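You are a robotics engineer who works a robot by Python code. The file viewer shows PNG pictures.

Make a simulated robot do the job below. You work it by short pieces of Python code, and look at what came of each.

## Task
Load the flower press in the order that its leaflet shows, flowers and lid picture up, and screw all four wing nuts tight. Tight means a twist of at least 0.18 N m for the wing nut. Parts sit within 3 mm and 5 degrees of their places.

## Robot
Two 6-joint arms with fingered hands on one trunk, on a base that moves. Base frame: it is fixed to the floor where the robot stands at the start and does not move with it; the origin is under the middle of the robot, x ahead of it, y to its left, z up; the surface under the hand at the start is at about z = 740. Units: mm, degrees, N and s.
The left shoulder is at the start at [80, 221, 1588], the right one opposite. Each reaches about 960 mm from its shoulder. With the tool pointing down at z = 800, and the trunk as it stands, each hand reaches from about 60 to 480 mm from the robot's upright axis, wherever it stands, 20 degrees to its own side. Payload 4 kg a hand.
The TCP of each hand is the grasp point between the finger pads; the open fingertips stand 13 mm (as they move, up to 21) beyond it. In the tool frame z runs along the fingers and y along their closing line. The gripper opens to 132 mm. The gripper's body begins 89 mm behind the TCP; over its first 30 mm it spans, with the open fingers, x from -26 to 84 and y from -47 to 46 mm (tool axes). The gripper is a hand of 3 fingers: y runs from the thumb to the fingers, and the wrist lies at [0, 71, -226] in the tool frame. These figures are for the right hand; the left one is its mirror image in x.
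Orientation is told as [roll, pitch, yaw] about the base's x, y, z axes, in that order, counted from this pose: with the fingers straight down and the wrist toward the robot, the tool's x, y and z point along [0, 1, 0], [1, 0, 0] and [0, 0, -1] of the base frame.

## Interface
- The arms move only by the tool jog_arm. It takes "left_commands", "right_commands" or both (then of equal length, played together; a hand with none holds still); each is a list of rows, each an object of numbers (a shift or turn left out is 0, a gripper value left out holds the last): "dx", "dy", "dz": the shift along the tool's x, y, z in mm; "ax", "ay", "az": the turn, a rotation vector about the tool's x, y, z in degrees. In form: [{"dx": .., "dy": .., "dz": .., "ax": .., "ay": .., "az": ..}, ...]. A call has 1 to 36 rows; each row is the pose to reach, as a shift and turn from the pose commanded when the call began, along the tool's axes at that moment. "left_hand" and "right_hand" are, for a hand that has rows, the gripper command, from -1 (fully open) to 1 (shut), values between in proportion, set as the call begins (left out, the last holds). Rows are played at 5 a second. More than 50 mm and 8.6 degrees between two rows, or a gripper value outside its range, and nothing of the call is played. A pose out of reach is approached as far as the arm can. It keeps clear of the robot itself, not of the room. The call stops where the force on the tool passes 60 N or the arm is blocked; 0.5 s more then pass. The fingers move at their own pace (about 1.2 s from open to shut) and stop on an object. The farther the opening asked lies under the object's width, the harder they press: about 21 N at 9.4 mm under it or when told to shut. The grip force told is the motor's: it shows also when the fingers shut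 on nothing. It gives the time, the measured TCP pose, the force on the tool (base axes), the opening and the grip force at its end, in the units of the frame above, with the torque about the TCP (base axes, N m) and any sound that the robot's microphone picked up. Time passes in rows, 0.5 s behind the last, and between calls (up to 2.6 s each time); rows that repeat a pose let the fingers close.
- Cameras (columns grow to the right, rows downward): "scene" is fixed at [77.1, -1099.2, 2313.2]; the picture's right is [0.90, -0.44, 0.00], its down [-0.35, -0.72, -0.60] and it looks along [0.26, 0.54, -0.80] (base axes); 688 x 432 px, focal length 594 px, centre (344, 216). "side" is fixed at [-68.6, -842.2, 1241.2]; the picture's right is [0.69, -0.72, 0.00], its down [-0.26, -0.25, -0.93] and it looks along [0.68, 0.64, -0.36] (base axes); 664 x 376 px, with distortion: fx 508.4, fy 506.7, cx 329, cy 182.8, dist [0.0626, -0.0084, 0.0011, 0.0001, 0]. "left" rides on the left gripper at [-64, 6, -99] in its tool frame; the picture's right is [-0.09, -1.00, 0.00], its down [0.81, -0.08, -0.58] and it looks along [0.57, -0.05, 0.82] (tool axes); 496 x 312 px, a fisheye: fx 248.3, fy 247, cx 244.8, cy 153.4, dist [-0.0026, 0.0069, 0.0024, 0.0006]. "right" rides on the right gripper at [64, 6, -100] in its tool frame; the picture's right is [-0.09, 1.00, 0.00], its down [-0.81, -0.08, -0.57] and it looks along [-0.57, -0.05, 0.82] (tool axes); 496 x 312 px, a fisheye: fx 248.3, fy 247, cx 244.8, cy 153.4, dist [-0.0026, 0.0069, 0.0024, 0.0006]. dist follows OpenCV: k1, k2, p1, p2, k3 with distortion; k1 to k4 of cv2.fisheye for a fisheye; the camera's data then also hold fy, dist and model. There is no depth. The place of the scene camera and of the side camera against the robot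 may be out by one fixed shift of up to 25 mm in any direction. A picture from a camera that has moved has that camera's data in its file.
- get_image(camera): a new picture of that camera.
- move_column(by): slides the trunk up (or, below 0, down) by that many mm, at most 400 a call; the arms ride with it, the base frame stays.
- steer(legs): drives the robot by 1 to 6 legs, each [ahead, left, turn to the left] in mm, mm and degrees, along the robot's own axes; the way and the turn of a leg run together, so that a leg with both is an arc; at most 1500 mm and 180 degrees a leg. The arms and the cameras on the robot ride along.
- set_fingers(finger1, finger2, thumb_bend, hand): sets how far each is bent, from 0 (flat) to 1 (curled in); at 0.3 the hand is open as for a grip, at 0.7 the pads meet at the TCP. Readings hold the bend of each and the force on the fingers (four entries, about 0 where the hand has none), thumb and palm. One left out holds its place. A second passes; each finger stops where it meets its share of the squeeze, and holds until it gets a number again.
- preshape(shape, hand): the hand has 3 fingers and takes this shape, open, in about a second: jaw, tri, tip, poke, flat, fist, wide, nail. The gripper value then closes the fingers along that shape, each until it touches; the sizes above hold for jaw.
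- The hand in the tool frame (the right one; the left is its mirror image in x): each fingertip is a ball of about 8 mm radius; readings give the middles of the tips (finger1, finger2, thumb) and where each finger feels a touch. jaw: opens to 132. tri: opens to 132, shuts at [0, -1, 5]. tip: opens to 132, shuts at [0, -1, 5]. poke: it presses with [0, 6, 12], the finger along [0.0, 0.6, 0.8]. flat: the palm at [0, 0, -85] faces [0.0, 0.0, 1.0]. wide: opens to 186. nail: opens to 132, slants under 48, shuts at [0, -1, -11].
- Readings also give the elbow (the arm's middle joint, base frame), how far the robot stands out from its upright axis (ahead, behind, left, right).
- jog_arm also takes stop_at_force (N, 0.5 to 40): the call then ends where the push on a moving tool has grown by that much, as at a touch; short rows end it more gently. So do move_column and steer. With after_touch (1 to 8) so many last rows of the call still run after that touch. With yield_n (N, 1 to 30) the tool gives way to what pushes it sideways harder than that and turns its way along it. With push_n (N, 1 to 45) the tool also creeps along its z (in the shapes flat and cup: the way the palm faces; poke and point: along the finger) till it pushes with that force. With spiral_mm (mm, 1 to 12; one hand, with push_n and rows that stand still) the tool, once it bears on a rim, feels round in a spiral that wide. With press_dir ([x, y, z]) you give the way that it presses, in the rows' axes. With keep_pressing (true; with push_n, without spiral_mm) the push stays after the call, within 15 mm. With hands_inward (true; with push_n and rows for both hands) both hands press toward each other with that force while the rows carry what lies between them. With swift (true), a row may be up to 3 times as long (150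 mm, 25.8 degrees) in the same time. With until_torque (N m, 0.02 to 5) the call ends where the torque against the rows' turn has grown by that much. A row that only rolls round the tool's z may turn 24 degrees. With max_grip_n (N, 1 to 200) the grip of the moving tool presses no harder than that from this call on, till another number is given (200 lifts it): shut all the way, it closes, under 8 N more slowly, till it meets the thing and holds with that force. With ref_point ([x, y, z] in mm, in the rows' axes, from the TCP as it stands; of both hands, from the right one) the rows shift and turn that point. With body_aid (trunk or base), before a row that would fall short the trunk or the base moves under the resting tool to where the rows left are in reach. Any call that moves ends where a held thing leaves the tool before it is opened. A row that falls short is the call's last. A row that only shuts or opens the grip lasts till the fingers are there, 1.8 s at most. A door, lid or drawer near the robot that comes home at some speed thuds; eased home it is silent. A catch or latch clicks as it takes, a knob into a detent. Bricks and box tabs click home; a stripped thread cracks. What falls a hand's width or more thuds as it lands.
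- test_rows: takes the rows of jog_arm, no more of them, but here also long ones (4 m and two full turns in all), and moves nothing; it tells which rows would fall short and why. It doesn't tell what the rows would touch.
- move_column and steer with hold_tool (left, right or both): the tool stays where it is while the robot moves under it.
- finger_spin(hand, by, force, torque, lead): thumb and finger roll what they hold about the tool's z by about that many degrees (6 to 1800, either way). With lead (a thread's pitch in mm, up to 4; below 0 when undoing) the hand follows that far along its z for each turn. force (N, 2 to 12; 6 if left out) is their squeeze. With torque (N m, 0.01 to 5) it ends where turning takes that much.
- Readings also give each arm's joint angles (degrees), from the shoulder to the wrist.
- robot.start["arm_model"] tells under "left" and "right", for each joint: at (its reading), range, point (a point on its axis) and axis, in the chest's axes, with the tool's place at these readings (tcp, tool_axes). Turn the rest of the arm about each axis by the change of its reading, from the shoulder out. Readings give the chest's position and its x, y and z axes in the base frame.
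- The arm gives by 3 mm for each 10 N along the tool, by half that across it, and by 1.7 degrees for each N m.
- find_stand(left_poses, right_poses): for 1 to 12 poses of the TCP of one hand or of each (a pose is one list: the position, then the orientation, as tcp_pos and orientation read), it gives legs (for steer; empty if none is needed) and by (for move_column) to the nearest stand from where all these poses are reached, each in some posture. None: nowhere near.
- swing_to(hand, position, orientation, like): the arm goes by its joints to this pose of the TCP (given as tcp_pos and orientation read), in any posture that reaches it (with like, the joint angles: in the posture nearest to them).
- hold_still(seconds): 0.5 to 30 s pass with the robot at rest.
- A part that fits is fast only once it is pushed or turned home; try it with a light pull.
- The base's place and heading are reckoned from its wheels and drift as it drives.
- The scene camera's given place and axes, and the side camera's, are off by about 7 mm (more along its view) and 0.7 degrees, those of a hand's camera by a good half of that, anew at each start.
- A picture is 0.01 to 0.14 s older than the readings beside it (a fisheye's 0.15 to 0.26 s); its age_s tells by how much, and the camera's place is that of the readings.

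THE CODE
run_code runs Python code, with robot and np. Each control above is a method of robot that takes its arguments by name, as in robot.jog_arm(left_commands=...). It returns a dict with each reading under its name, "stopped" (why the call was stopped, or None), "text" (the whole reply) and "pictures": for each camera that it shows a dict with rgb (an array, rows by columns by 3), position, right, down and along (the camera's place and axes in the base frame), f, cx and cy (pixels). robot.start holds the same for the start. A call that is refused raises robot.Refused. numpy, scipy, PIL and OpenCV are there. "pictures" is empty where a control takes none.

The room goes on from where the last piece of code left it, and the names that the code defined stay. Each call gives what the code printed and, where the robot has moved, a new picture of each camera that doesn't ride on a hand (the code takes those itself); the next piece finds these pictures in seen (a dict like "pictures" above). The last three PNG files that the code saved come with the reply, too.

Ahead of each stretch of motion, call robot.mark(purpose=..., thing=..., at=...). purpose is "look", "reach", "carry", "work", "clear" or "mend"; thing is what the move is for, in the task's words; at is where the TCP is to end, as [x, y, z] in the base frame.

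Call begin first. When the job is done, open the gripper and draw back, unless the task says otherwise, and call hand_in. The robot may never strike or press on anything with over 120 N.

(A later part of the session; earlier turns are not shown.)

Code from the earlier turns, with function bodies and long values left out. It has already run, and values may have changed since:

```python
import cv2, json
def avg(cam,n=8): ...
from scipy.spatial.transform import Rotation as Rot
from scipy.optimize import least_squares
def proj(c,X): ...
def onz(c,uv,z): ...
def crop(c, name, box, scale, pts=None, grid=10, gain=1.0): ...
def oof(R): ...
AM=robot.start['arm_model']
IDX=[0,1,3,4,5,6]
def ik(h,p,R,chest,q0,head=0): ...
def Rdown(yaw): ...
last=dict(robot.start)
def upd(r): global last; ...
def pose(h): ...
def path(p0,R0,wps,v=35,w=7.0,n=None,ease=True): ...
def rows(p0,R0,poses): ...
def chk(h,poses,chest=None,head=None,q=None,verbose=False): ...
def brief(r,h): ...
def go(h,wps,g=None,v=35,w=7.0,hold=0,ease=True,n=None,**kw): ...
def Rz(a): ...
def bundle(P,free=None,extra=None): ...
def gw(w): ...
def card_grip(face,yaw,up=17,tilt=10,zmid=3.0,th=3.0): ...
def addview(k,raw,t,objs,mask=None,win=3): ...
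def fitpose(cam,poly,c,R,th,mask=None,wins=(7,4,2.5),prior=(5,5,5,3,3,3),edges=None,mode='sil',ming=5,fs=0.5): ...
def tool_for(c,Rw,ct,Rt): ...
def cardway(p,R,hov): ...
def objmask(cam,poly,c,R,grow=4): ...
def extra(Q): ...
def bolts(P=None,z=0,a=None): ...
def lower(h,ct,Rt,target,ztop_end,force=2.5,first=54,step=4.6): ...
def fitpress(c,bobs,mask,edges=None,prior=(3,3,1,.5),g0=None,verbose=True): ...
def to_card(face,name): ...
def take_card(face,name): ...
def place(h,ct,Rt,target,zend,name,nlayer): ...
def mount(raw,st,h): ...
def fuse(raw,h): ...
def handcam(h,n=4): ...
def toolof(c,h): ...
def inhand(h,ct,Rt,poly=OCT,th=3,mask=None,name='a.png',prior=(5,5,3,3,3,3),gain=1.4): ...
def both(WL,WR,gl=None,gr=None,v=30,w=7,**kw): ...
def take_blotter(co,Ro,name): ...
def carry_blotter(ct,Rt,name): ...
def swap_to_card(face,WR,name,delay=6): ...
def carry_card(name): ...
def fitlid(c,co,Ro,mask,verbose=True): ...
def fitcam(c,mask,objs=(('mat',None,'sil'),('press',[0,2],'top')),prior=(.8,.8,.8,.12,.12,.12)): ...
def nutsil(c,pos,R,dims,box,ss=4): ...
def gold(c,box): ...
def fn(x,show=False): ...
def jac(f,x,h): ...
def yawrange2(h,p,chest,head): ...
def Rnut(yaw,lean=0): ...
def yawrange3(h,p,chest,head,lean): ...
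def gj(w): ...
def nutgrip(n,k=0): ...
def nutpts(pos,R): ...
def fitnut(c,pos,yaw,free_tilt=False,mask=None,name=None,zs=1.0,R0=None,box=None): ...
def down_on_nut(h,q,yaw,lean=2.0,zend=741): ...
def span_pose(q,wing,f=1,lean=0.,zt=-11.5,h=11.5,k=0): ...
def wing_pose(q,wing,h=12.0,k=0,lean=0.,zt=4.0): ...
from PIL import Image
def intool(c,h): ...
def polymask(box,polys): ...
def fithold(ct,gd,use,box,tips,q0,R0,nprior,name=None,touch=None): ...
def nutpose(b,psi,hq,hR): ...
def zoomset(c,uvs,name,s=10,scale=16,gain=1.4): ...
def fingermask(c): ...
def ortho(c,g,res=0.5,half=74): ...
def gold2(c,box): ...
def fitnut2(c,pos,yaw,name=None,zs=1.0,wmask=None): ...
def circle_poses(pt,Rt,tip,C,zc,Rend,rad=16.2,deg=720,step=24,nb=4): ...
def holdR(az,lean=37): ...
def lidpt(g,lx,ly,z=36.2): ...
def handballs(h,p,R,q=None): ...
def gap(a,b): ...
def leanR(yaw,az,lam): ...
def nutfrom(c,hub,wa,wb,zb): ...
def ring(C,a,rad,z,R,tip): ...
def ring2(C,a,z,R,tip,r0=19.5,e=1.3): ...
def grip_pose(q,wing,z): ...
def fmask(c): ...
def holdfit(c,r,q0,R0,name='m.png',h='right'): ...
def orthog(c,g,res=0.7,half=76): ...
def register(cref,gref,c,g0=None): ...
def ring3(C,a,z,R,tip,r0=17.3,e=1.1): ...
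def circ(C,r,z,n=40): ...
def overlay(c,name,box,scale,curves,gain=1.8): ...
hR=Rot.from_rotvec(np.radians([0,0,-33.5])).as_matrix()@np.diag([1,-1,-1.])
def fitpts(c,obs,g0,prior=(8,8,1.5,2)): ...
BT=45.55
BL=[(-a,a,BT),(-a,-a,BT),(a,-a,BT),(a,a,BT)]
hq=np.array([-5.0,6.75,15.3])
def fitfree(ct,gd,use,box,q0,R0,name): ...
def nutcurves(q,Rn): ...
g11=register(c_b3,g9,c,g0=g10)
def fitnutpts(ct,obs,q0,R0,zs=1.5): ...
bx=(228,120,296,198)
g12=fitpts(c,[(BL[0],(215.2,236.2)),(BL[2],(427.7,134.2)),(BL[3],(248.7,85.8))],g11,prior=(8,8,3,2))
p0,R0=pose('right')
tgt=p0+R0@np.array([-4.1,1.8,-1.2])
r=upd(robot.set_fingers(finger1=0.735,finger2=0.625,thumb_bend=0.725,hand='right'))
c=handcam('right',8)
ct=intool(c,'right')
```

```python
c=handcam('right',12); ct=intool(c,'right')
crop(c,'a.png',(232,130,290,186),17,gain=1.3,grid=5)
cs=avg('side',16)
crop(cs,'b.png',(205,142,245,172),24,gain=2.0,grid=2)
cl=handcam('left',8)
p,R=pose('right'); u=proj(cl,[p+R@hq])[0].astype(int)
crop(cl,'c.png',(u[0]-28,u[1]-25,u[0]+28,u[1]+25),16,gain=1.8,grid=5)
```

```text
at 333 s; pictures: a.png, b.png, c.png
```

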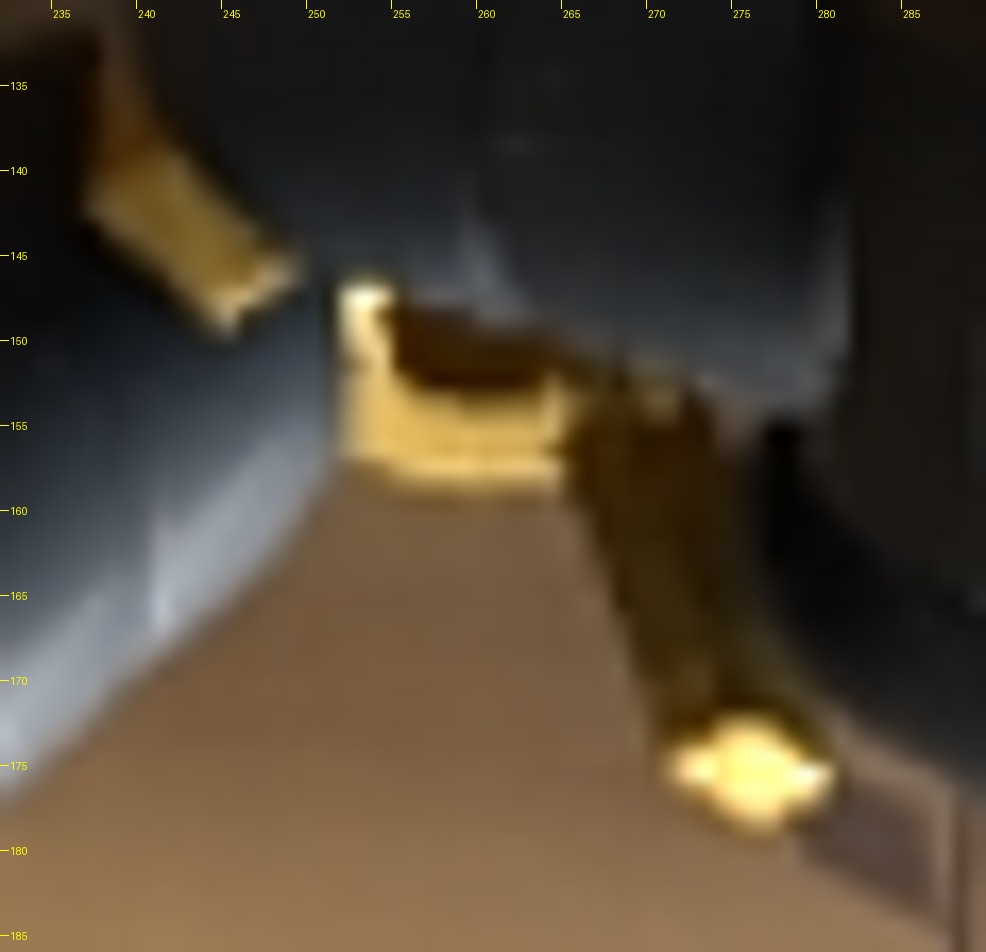

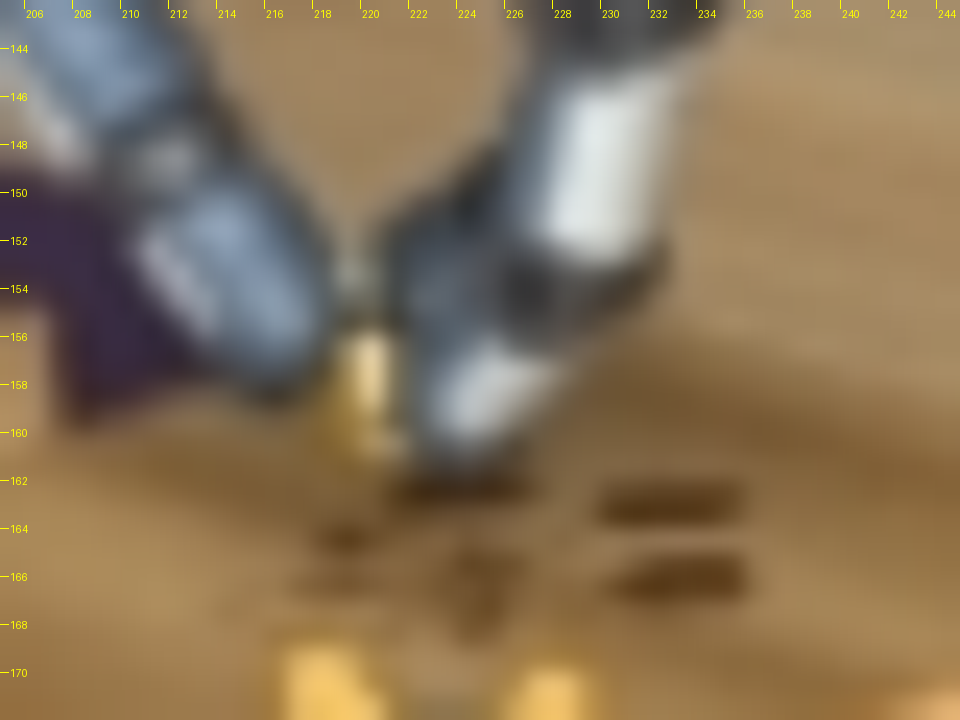

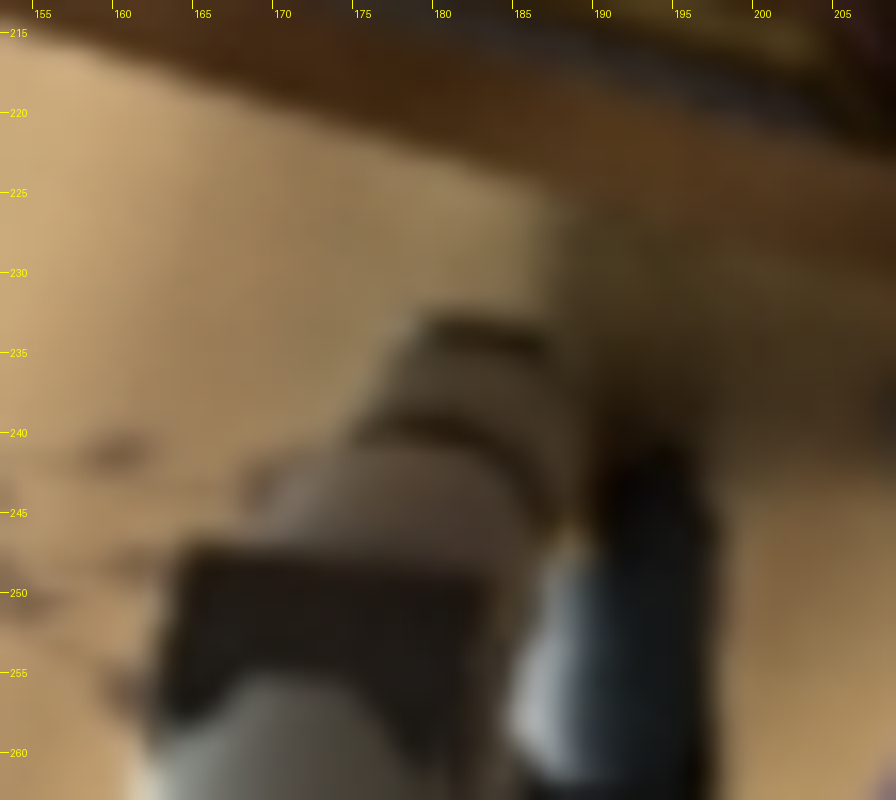

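```python
def landmarks(ct,q,Rn,uvs,hs):
    out=[]
    for uv,h in zip(uvs,hs):
        X=onz(ct,uv,q[2]-h)[0]; out.append(Rn.T@(X-q))
    return out
zb=17.3
st=[(259.1,151.0),(275.5,176.8),(237.3,141.25),(243.8,149.0),(248,145.4)]; hs=[7,15.8,15.3,16.2,16.2]
qs=onz(ct,st[0],zb-7)[0]; qs[2]=zb
Ra=Rz(-2)@hR
LM=landmarks(ct,qs,Ra,st,hs); print(qs,np.round(LM,2))
hd=[(260.8,147.9),(276.2,175.4),(237.0,142.3),(245.2,149.7),(249.5,146.0)]
wts=[1.6,1.6,.8,.8,.8]
tips=np.array(r['right_fingertips'])
def fitheld(ct,LM,hd,wts,q0,R0,zlid=None,tips=None):
    ap=lambda x:(q0+x[:3],Rot.from_rotvec(np.radians(x[3:])).as_matrix()@R0)
    def f(x):
        q,R=ap(x); e=[(proj(ct,q+R@X)[0]-uv)*w for X,uv,w in zip(LM,hd,wts)]
        low=q[2]+7.0*np.hypot(R[0,2],R[1,2])
        if zlid is not None: e.append([(low-zlid+0.2)/0.4])
        if tips is not None:
            n=R[:,1]*np.sign(R[1,1]); e.append([((tips[0]-q)@n-8.1)/1.2,(-(tips[2]-q)@n-8.1)/1.2,((tips[1]-q)@n-9)/1.2, (R.T@(tips[0]-tips[2]))[2]/1.5])
        e.append(x/np.array([8,8,3,30,30,30])); return np.concatenate(e)
    s=least_squares(f,np.zeros(6)); q,R=ap(s.x); print('base',q.round(2),'up',R[:,2].round(3),'wing',R[:,0].round(3),s.fun[:-6].round(1)); return q,R
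q3,R3=fitheld(ct,LM,hd,wts,qs,Ra,zb)
q3,R3=fitheld(ct,LM,hd,wts,qs,Ra,zb,tips)
for nm,t in zip(['F1','F2','T'],tips): print('  ',nm,(R3.T@(t-q3)).round(1))
g13=fitpts(c,[(BL[0],(211.6,231.2)),(BL[2],(424.8,128.3)),(BL[3],(243.0,78.0))],g12,prior=(8,8,3,2))
pt,Rt=toolof(c,'right'); print(pt, Rt.T@(bolts(g13,z=BT)[3]-pt), 'lid in tool z',pt[2]-(g13[2]+36.2))
```

```text
[-7.45  5.29 17.3 ] [[  0.     0.     7.  ]
 [-14.38   0.48  15.8 ]
 [ 16.29   1.2   15.3 ]
 [ 11.14   1.4   16.2 ]
 [ 11.41  -1.59  16.2 ]]
base [-3.79  6.87 15.85] up [-0.16 -0.07 -0.98] wing [ 0.81 -0.58 -0.09] [ 0.2  0.8 -0.1 -0.7  0.8 -0.4 -0.5 -0.2 -0.5  0.3 -0. ]
base [-3.91  6.63 15.9 ] up [-0.15 -0.05 -0.99] wing [ 0.82 -0.57 -0.1 ] [-0.   0.9 -0.2 -0.8  1.2 -0.5 -0.3 -0.3 -0.2  0.1 -0.2  0.5 -0.8 -0.5 -1. ]
   F1 [15.5 -8.6 10.5]
   F2 [-13.6  -8.4   9.7]
   T [11.9  7.1 12. ]
  press [637.72 218.41 760.54   6.63] [-0.2 -0.5  0.3 -0.1 -0.   0.3]
[655.06 267.54 814.18] [35.21  0.49  8.16] lid in tool z 17.43826654875727
at 333 s; pictures: none, as the robot has not moved
```

```python
p0,R0=pose('right'); p0=pt.copy()
B3=bolts(g13,z=BT)[3]
up=R0@R3[:,2]; ax=np.cross(up,[0,0,1]); Rn=Rot.from_rotvec(ax/np.linalg.norm(ax)*np.arcsin(np.linalg.norm(ax))).as_matrix()@R0
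print(oof(Rn),AM['right']['range'])
def npose(b,dpsi,Rn,q): R=Rz(dpsi)@Rn; return np.array(b)-R@q,R
chk('right',[npose(B3+[0,0,3],0,Rn,q3),npose(B3+[0,0,-6],0,Rn,q3)]+[npose(B3+[0,0,-6],d,Rn,q3) for d in (-20,-40,-55)],verbose=True)
```

```text
[ -8.62   2.9  -66.51] [[-107.0, 107.0], [-66.0, 124.0], [0.0, 0.0], [2.0, 147.0], [-164.0, 164.0], [-115.0, 115.0], [-172.0, 172.0]]
    [691. 289. 825.] [-25.  53.  22.  43. -82.  90.] 23.0
    [691. 289. 816.] [-25.  53.  22.  43. -81.  90.] 26.9
    [693. 288. 816.] [-24.  53.  19.  46. -66. 101.] 0.0
    [695. 285. 816.] [-25.  40.  44.  39. -61. 126.] 0.0
    [696. 283. 816.] [-26.  35.  53.  31. -55. 144.] 0.0
right 5 rows; margin 16.7 err 26.9 max step 33.2 end [-26.  35.  53.  31. -55. 144.]
at 333 s; pictures: none, as the robot has not moved
```

```python
chest=np.array(last['chest position']); qq=np.array(last['right_joint angles'])
for d in (0,-10,-20,-25,-30,-40,-50,-60,-70):
    p_,R_=npose(B3+[0,0,-3],d,Rn,q3)
    best=None
    for q0_ in (qq,np.array([-25,40,0,44,39,-61,126.])):
        q_,e=ik('right',p_,R_,chest,q0_,4.6)
        if best is None or e<best[1]: best=(q_,e)
    print(d,np.round(best[0][IDX]),round(best[1],1))
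for d in (0,-25):
    ps=path(p0,R0,[(p0+[0,0,14],R0),npose(B3+[0,0,4],d,Rn,q3),npose(B3+[0,0,-6],d,Rn,q3),npose(B3+[0,0,-6],-60,Rn,q3)],v=10,w=5)
    print(robot.test_rows(right_commands=rows(p0,R0,ps))['text'][:600])
```

```text
0 [-25.  62.   2.  45. -74.  82.] 25.5
-10 [-25.  52.  23.  45. -75.  97.] 12.5
-20 [-24.  52.  22.  46. -68. 103.] 0.0
-25 [-24.  47.  31.  44. -67. 109.] 0.0
-30 [-24.  44.  36.  43. -66. 115.] 0.0
-40 [-25.  40.  45.  39. -62. 127.] 0.0
-50 [-25.  36.  51.  34. -58. 139.] 0.0
-60 [-26.  34.  56.  27. -54. 151.] 0.0
-70 [-27.  31.  60.  19. -51. 165.] 0.0
right hand would fall short: row 6, 7, 8, 9, 10 (row 6: the arm is stretched; short by 7.0 mm and 2.0 degrees; another posture of the arm reaches the last pose; with body_aid the robot looks for a place from which the rows are in reach)
right fingertips at the last pose, as now bent (base frame): [[702.0, 272.0, 810.0], [672.0, 273.0, 809.0], [699.0, 288.0, 812.0]]
every row is in reach
right fingertips at the last pose, as now bent (base frame): [[702.0, 272.0, 810.0], [672.0, 273.0, 809.0], [699.0, 288.0, 812.0]]
at 333 s; pictures: scene, side
```

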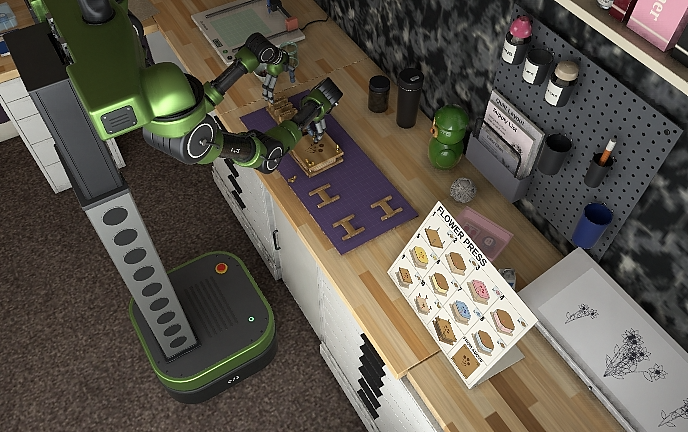

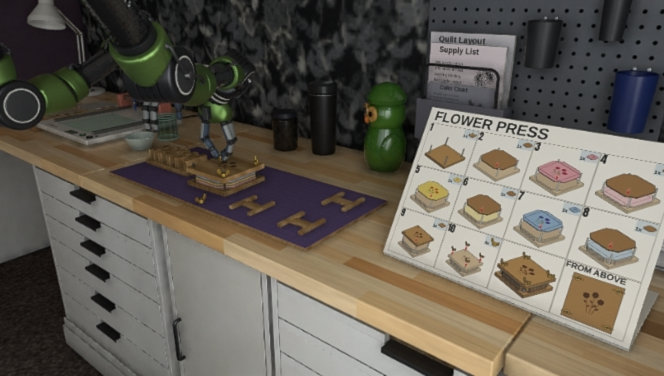

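```python
def gocmd(h,cmd,wps,g=None,v=35,w=7.0,hold=0,ease=True,n=None,**kw):
    p0,R0=cmd; ps=path(p0,R0,wps,v,w,n=n,ease=ease); ps+=[ps[-1]]*hold
    a={h+'_commands':rows(p0,R0,ps)}
    if g is not None: a[h+'_hand']=float(g)
    r=upd(robot.jog_arm(**a,**kw)); brief(r,h); return r,ps[-1]
hov=npose(B3+[0,0,3.5],-28,Rn,q3)
robot.mark(purpose='carry',thing='third wing nut onto the far left bolt',at=[round(v) for v in hov[0]])
r,cmd=gocmd('right',(p0,R0),[(p0+[1,0.5,11],R0),npose(B3+[-9,-4,8],-24,Rn,q3),hov],v=10,w=5,hold=1)
print(cmd[0],oof(cmd[1]),r['right_fingertips'],r.get('right_touch'))
c=handcam('right',12); ct=intool(c,'right'); print(toolof(c,'right')[0])
crop(c,'a.png',(232,130,290,186),15,gain=1.3,grid=5,pts=hd)
Image.fromarray(cv2.resize(np.clip(np.asarray(c['rgb'],float)*1.5,0,255).astype(np.uint8),None,fx=2.5,fy=2.5,interpolation=cv2.INTER_CUBIC)).save('b.png')
cl=handcam('left',8)
crop(cl,'c.png',(190,212,235,262),18,gain=1.8,grid=5)
```

```text
right t 335.3 stop None pos [692.7, 286.1, 823.1] ori [-8.8, 2.9, -94.6] F [0.3, 0.3, -0.6] T [0.0, -0.01, -0.02] open 0.8 grip 11.2 ff [8.2, 2.1, 0.0, 0.1, 11.2, 0.0] q [-24.2, 42.6, 0.0, 41.4, 42.5, -69.2, 116.1]
[694.19 286.64 825.04] [ -8.62   2.9  -94.51] [[13.1, 4.1, 1.3], [-11.1, 21.9, 5.7], [0.0, -6.1, 2.5]] [[7.9, 0.1, 4.5], [-14.5, 15.8, 6.3], [2.0, -1.4, 3.5]]
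[692.28 285.77 823.1 ]
at 335 s; pictures: scene, side, a.png, b.png, c.png
```

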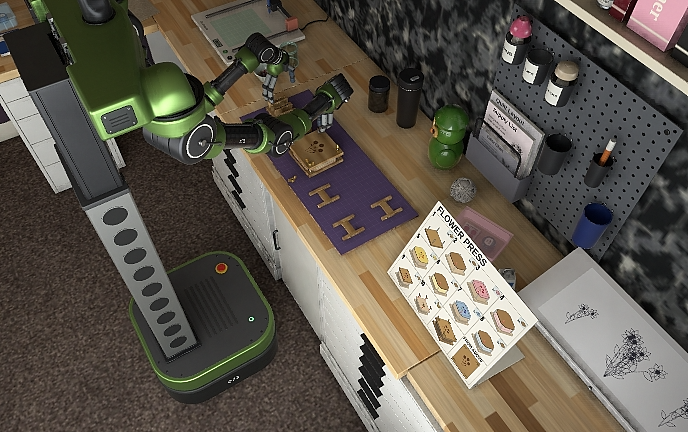

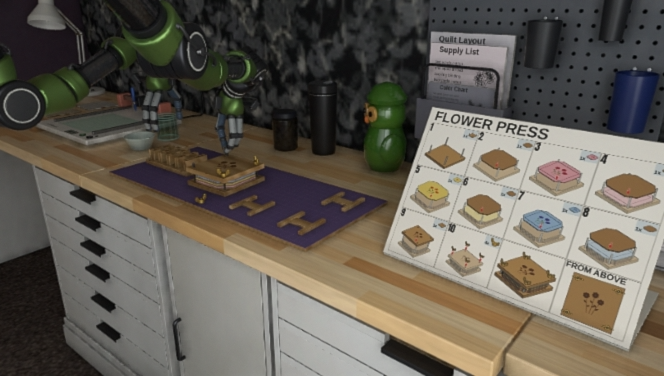

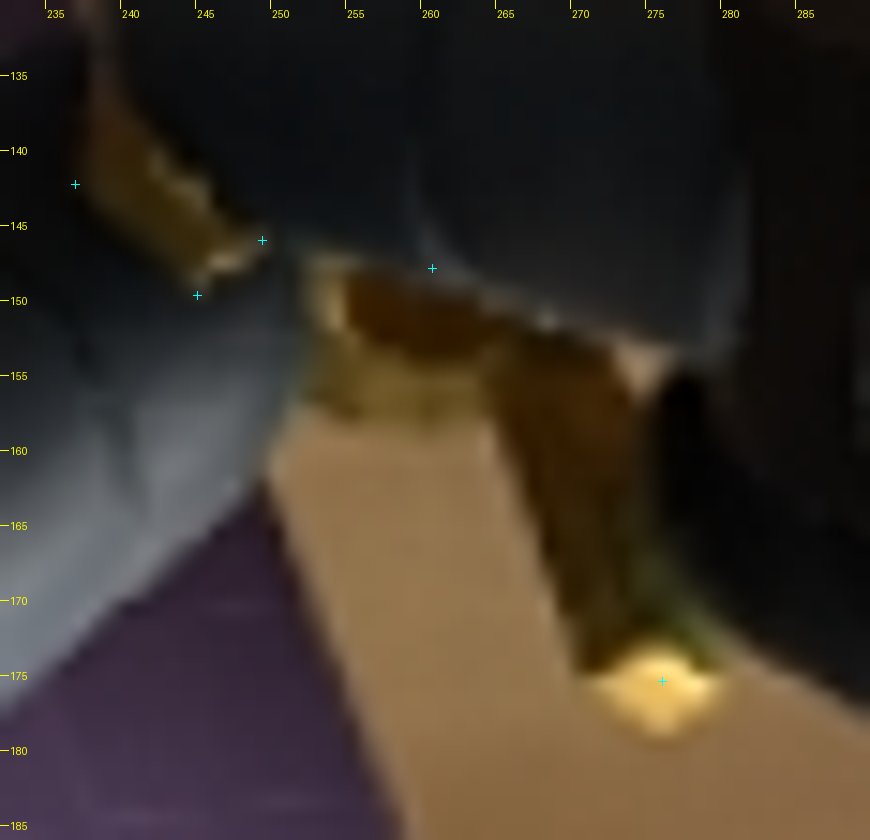

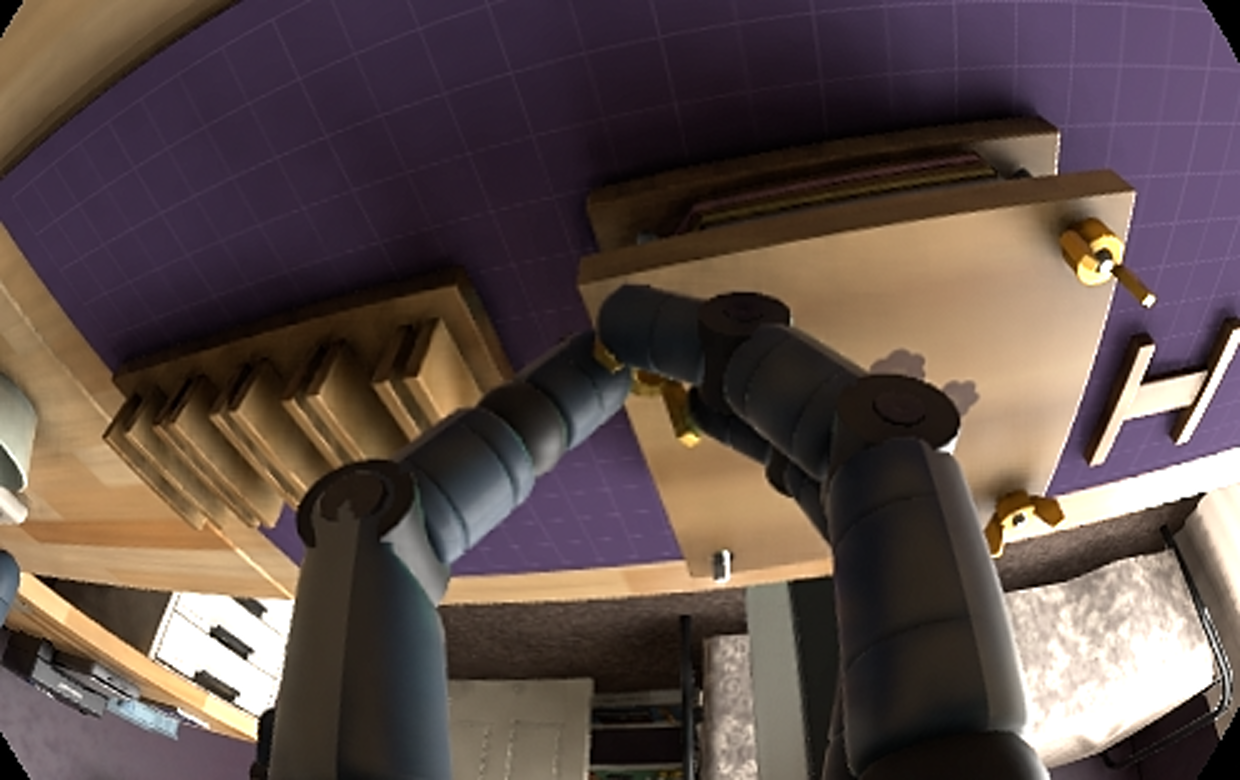

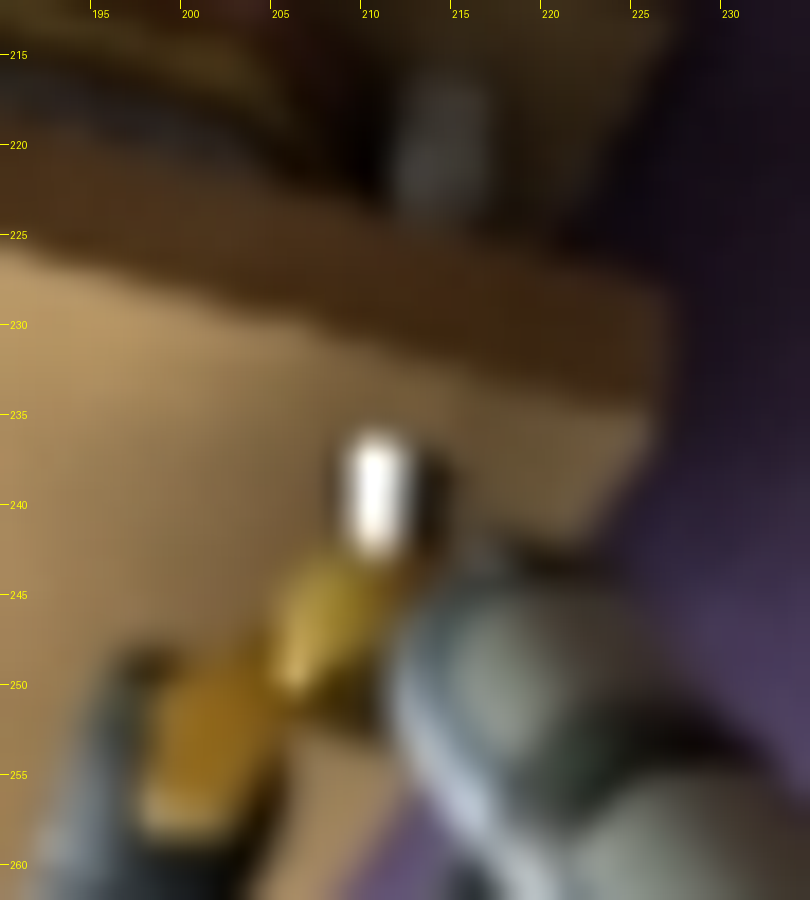

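```python
U=proj(c,bolts(g12,z=BT)[[0,1,2]]); print(U)
zoomset(c,U,'a.png',s=12,gain=1.5)
u=proj(c,[lidpt(g12,56.71,56.71,0),lidpt(g12,70.2,70.2,36.2),lidpt(g12,70.2,70.2,0)]); print(u)
crop(c,'b.png',(225,65,290,135),14,gain=3.0,grid=5,pts=u)
```

```text
[[290.   230.12]
 [408.68 207.25]
 [441.44 103.99]]
[[259.64  95.53]
 [231.47 113.29]
 [235.72  83.82]]
at 335 s; pictures: tmp.png, a.png, b.png
```

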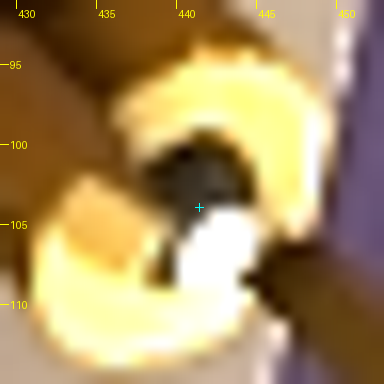

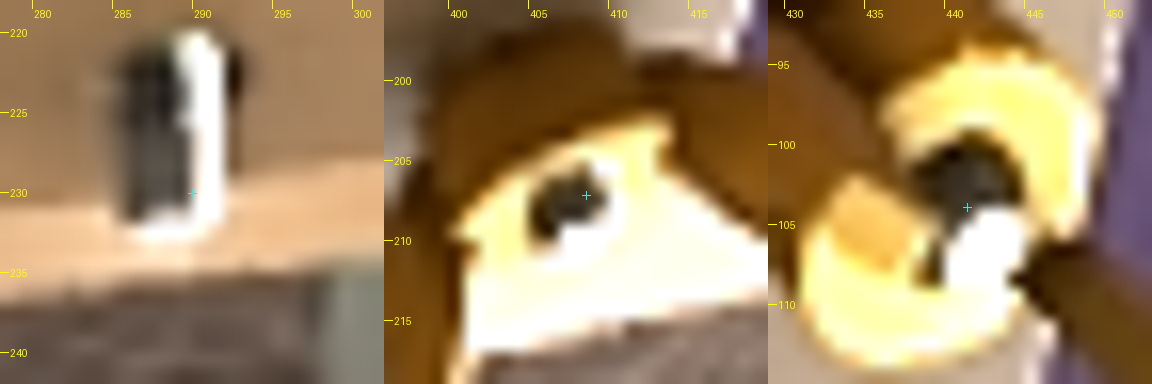

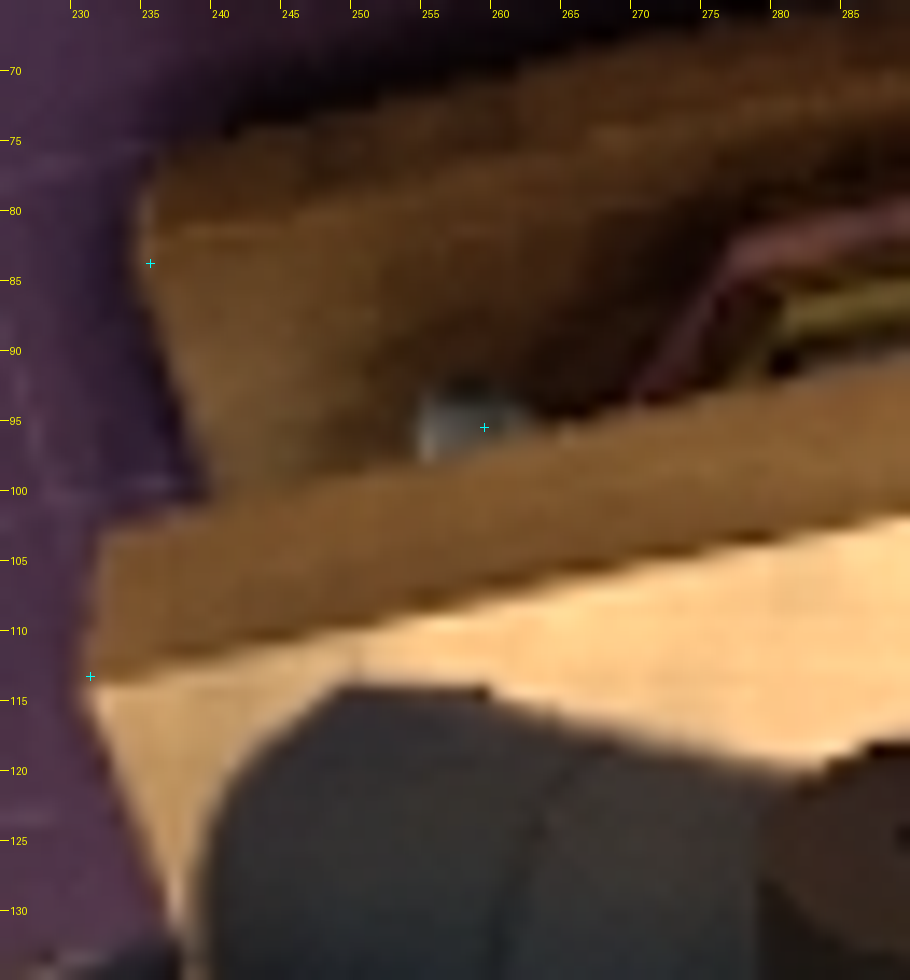

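```python
obs=[(BL[0],(289.0,231.8)),(BL[1],(408.6,209.6)),(BL[2],(442.3,106.2)),((56.71,56.71,0),(258.8,96.0))]
pt,Rt=toolof(c,'right')
for o in (obs,obs[:3],obs+[((70.2,70.2,36.2),(231.0,114.0))]):
    g=fitpts(c,o,g12,prior=(8,8,3,2)); print('   bolt-nut',(bolts(g,z=BT)[3]-(pt+Rt@q3)).round(2))
# left camera: overlay with its offset fixed on the bolt
g=fitpts(c,obs,g12,prior=(8,8,3,2)); Bq=bolts(g,z=BT)[3]
off=np.array([211.6,238.3])-proj(cl,[Bq-[0,0,9.3]])[0]; print(off)
cl2=dict(cl); cl2['cx']=cl['cx']+off[0]; cl2['cy']=cl['cy']+off[1]
qn=pt+Rt@q3; Rnut=Rt@R3
im=overlay(cl2,'a.png',(190,212,235,262),18,[(circ(Bq,3,Bq[2]),(255,255,255)),(circ(Bq,3,Bq[2]-9.3),(255,255,255)),(qn+circ([0,0],7.2,0)@Rnut.T,(0,255,255)),(qn+circ([0,0],7.2,7)@Rnut.T,(0,255,0)),(nutpts(qn,Rnut)[9:],(255,0,255))],gain=2.2)
```

```text
press [636.63 218.33 761.92   6.26] [-0.1 -0.  -0.3 -0.4  0.2 -0.2  0.2  0.3]
   bolt-nut [ 1.28  0.45 -0.19]
  press [636.32 218.2  761.84   6.35] [ 0.1  0.1 -0.2 -0.3  0.   0.1]
   bolt-nut [ 0.87  0.4  -0.28]
  press [636.55 218.21 761.78   6.18] [-0.1 -0.1 -0.4 -0.4  0.2 -0.1  0.4  0.2 -0.3  0.2]
   bolt-nut [ 1.29  0.25 -0.34]
  press [636.63 218.33 761.92   6.26] [-0.1 -0.  -0.3 -0.4  0.2 -0.2  0.2  0.3]
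[-1.18 -0.12]
at 335 s; pictures: a.png
```

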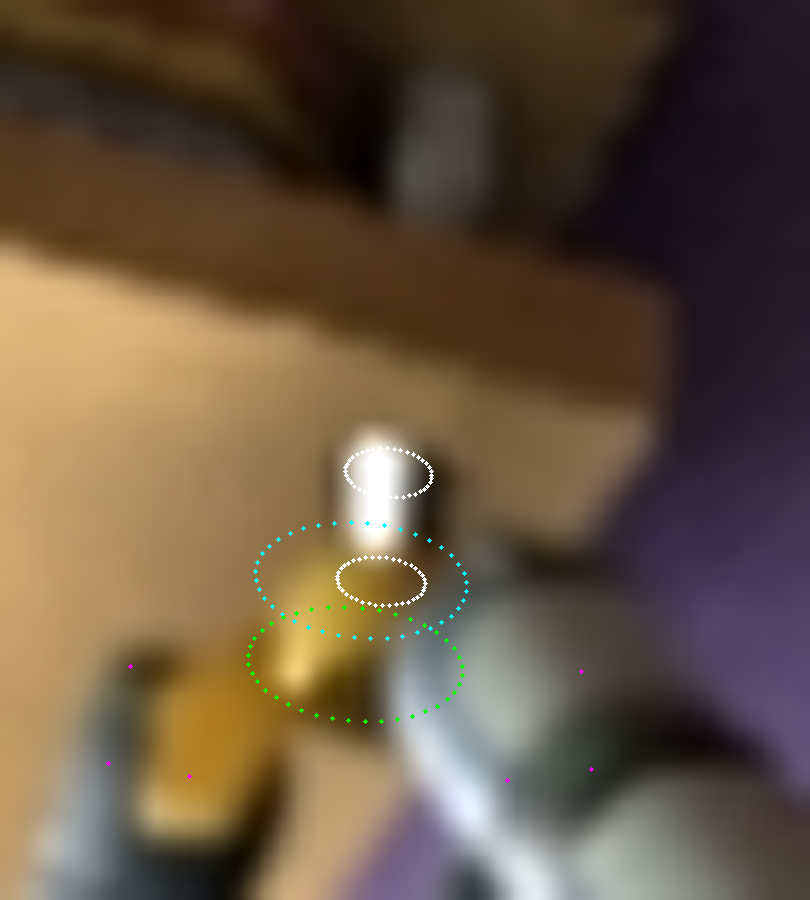

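```python
p0,R0=cmd
robot.mark(purpose='carry',thing='third wing nut onto the far left bolt',at=[693,286,814])
ps=[(p0+np.array([0.1,0.3,-d]),R0) for d in [1,2,3,4,5,6,7,8,9,10]]
r=upd(robot.jog_arm(right_commands=rows(p0,R0,ps),stop_at_force=3.0)); brief(r,'right')
print(r['right_fingertips'],r.get('right_touch'))
c=handcam('right',8); ct=intool(c,'right'); print(toolof(c,'right')[0])
crop(c,'a.png',(232,130,290,186),15,gain=1.6,grid=5,pts=hd)
cl=handcam('left',8)
crop(cl,'c.png',(190,212,235,262),18,gain=1.8,grid=5)
```

```text
right t 337.8 stop stopped in row 10 (right hand): the force on the tool changed by as much as was asked; the commanded pose now lies on the row's line, as far along as the tool got pos [693.5, 285.7, 816.4] ori [-8.8, 2.9, -94.6] F [-0.3, -1.5, 0.9] T [-0.02, -0.02, -0.02] open 0.9 grip 7.5 ff [6.6, 0.4, 0.1, 0.0, 7.0, 0.1] q [-24.3, 43.4, 0.0, 38.6, 42.9, -67.8, 114.8]
[[13.1, 4.1, 1.3], [-12.1, 21.5, 4.1], [0.0, -6.1, 2.5]] [[9.2, 0.3, 2.6], [-16.2, 16.3, 5.7], [2.7, -0.7, 3.2]]
[693.02 285.91 816.31]
at 338 s; pictures: scene, side, a.png, c.png
```

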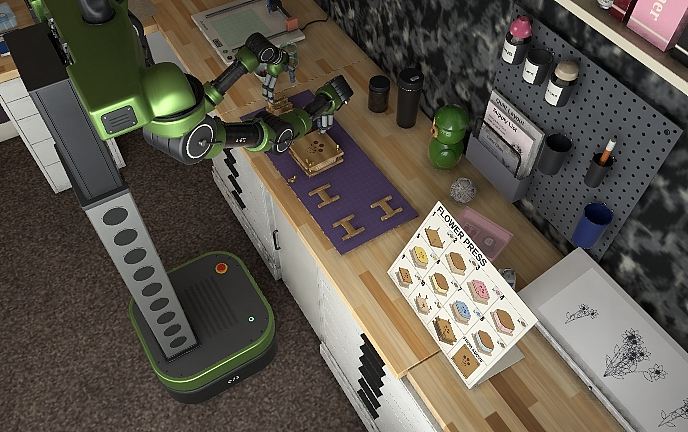

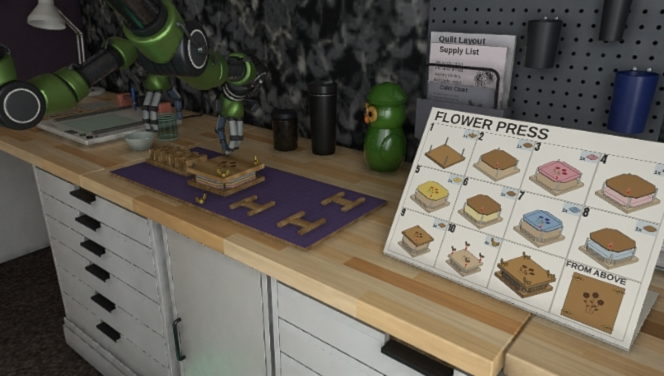

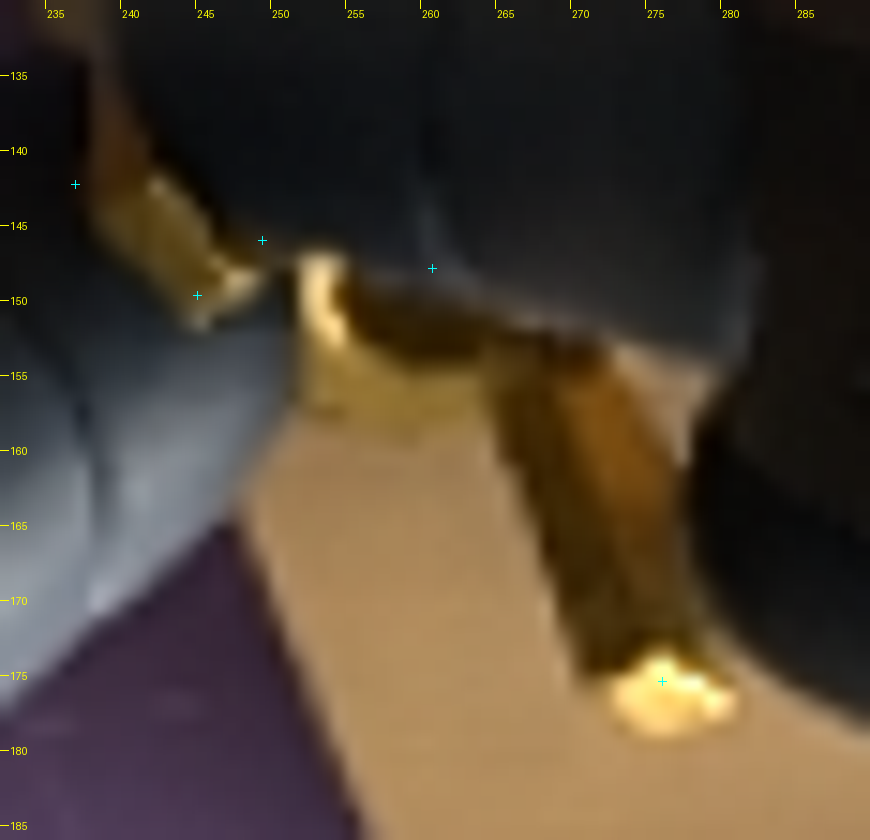

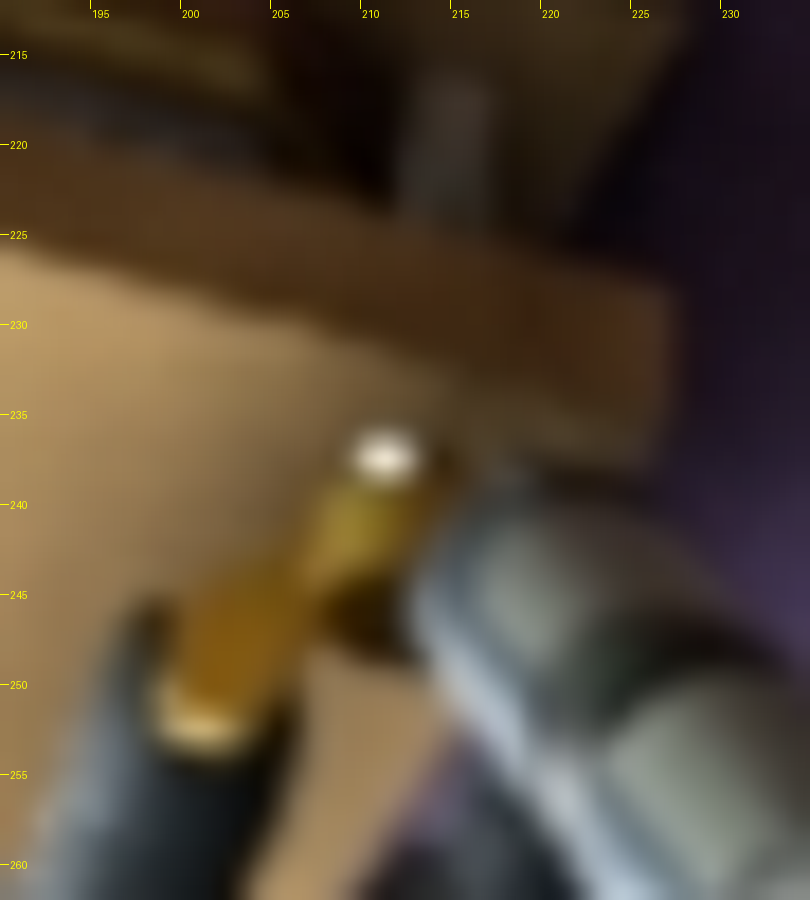

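```python
p0,R0=pose('right')
robot.mark(purpose='work',thing='start the third wing nut on its thread',at=[696,281,815])
b=p0+R0@q3
ps=[npose(b,d,R0,q3) for d in (-3,-9,-16,-23,-30,-36,-41,-43)]
chk('right',ps)
r=upd(robot.jog_arm(right_commands=rows(p0,R0,ps),push_n=2,press_dir=[float(v) for v in R0.T@np.array([0,0,-1.])],until_torque=0.15)); brief(r,'right')
print(r['right_fingertips'],r.get('right_touch'))
c=handcam('right',8); ct=intool(c,'right'); print(toolof(c,'right')[0])
crop(c,'a.png',(232,130,290,186),15,gain=1.6,grid=5,pts=hd)
cl=handcam('left',8)
crop(cl,'c.png',(190,212,235,262),18,gain=1.8,grid=5)
```

```text
right 8 rows; margin 5.9 err 0.0 max step 8.7 end [-27.  31.  60.  18. -51. 166.]
right t 340.0 stop None pos [694.1, 282.0, 818.1] ori [-8.8, 3.2, -137.7] F [0.5, 3.6, 2.4] T [0.03, -0.04, 0.02] open 0.9 grip 8.3 ff [4.8, 1.2, 0.0, 0.0, 10.2, 0.0] q [-27.1, 29.8, 0.0, 62.5, 18.0, -51.5, 166.4]
[[11.6, 3.8, 3.0], [-11.7, 20.4, 6.9], [0.6, -7.6, 4.7]] [[8.3, -0.6, 3.7], [-14.6, 14.9, 6.9], [1.9, -2.1, 4.9]]
[694.67 281.09 817.83]
at 340 s; pictures: scene, side, a.png, c.png
```

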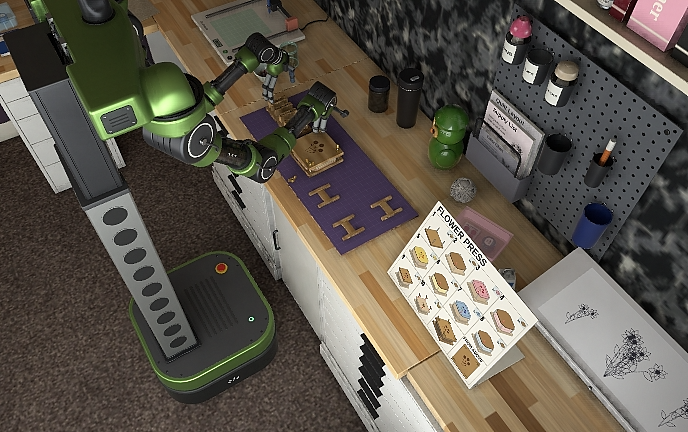

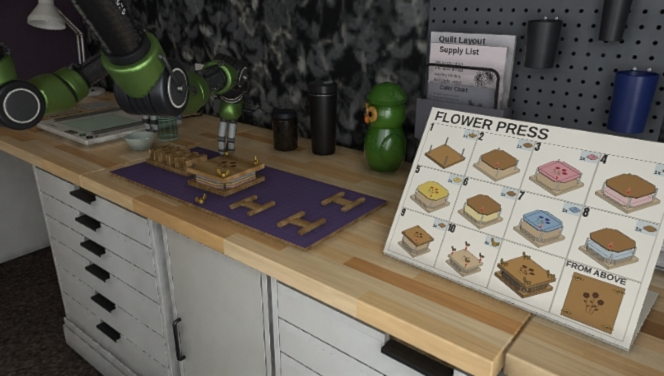

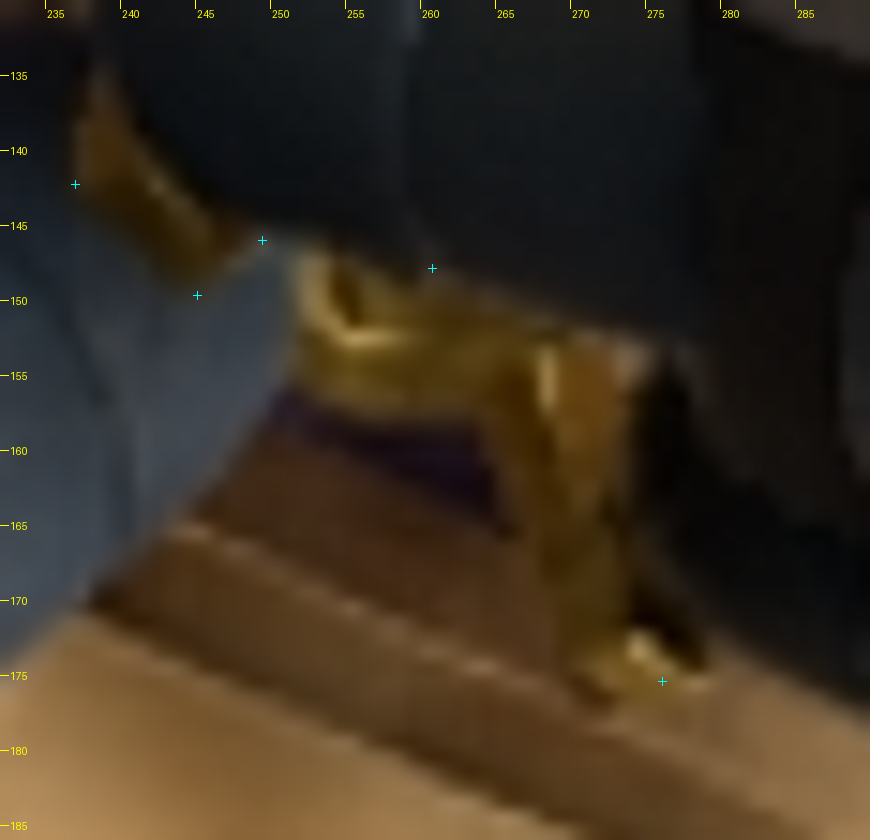

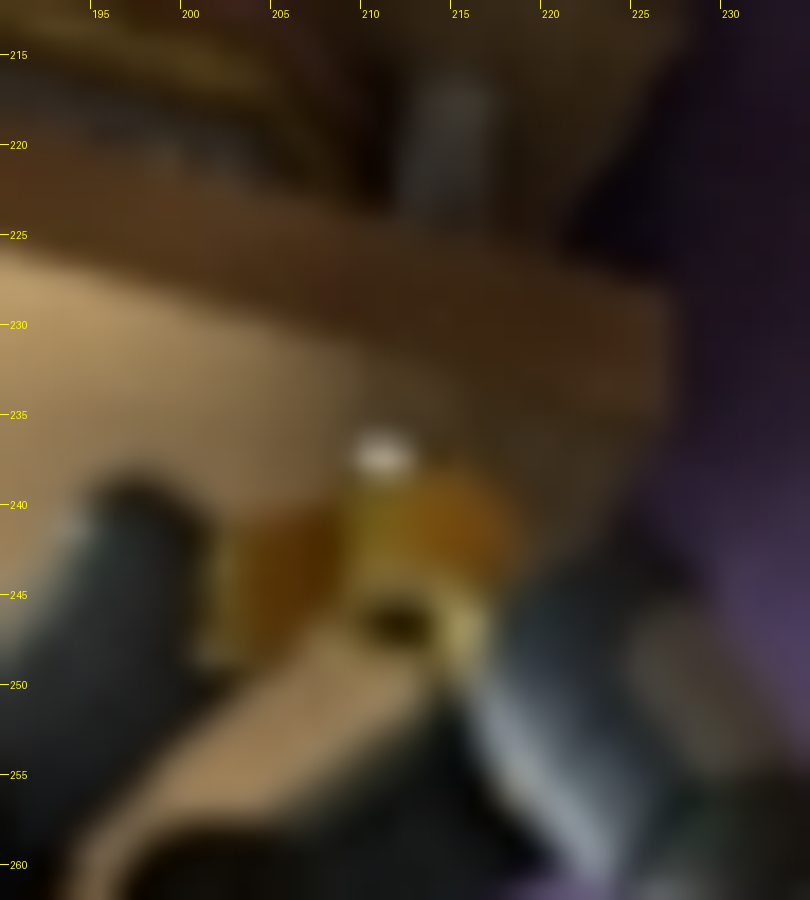

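```python
p0,R0=pose('right')
robot.mark(purpose='clear',thing='third wing nut',at=[694,282,824])
ps=[(p0+np.array([0,0.6,d]),R0) for d in (0.3,1.2,2.8,5)]
r=upd(robot.jog_arm(right_commands=rows(p0,R0,ps),right_hand=gj(32))); brief(r,'right')
p0,R0=pose('right')
N4=np.array([518.6,156.1,750.0]); R4=Rdown(-112); p4=N4-R4@np.array([-5.2,6.0,15.8])
robot.mark(purpose='reach',thing='fourth wing nut',at=[round(v) for v in p4+[0,0,36]])
wps=[(p0+[0,0,22],R0),(np.array([650,250,856]),Rdown(-128)),(np.array([560,190,850]),Rdown(-115)),(p4+[4,3,62],R4),(p4+[0,0,36],R4)]
chk('right',path(p0,R0,wps,v=30))
r=go('right',wps,v=30,hold=1)
r=upd(robot.set_fingers(finger1=0.68,finger2=0.605,thumb_bend=0.68,hand='right'))
c=handcam('right',8)
Image.fromarray(cv2.resize(np.clip(np.asarray(c['rgb'],float)*1.5,0,255).astype(np.uint8),None,fx=2.5,fy=2.5,interpolation=cv2.INTER_CUBIC)).save('b.png')
cl=handcam('left',8)
crop(cl,'c.png',(110,195,240,290),8,gain=1.6,grid=10)
```

```text
right t 341.4 stop None pos [695.3, 279.7, 820.7] ori [-8.8, 2.9, -137.5] F [-0.5, 0.5, 0.4] T [-0.02, 0.01, -0.02] open 33.3 grip 0.1 ff [0.0, 0.0, 0.1, 0.1, 0.0, 0.1] q [-27.1, 29.8, 0.0, 63.1, 17.7, -52.2, 166.8]
right 11 rows; margin 4.7 err 0.0 max step 9.3 end [-26.  -1. 102.  24. -70. 141.]
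right t 344.8 stop None pos [525.2, 161.4, 801.4] ori [0.1, -0.2, -112.1] F [0.4, 0.3, 0.3] T [-0.02, 0.0, -0.02] open 32.5 grip 0.1 ff [0.1, 0.1, 0.1, 0.0, 0.0, 0.1] q [-26.5, -1.0, 0.0, 103.2, 23.9, -70.0, 141.6]
at 346 s; pictures: scene, side, b.png, c.png
```

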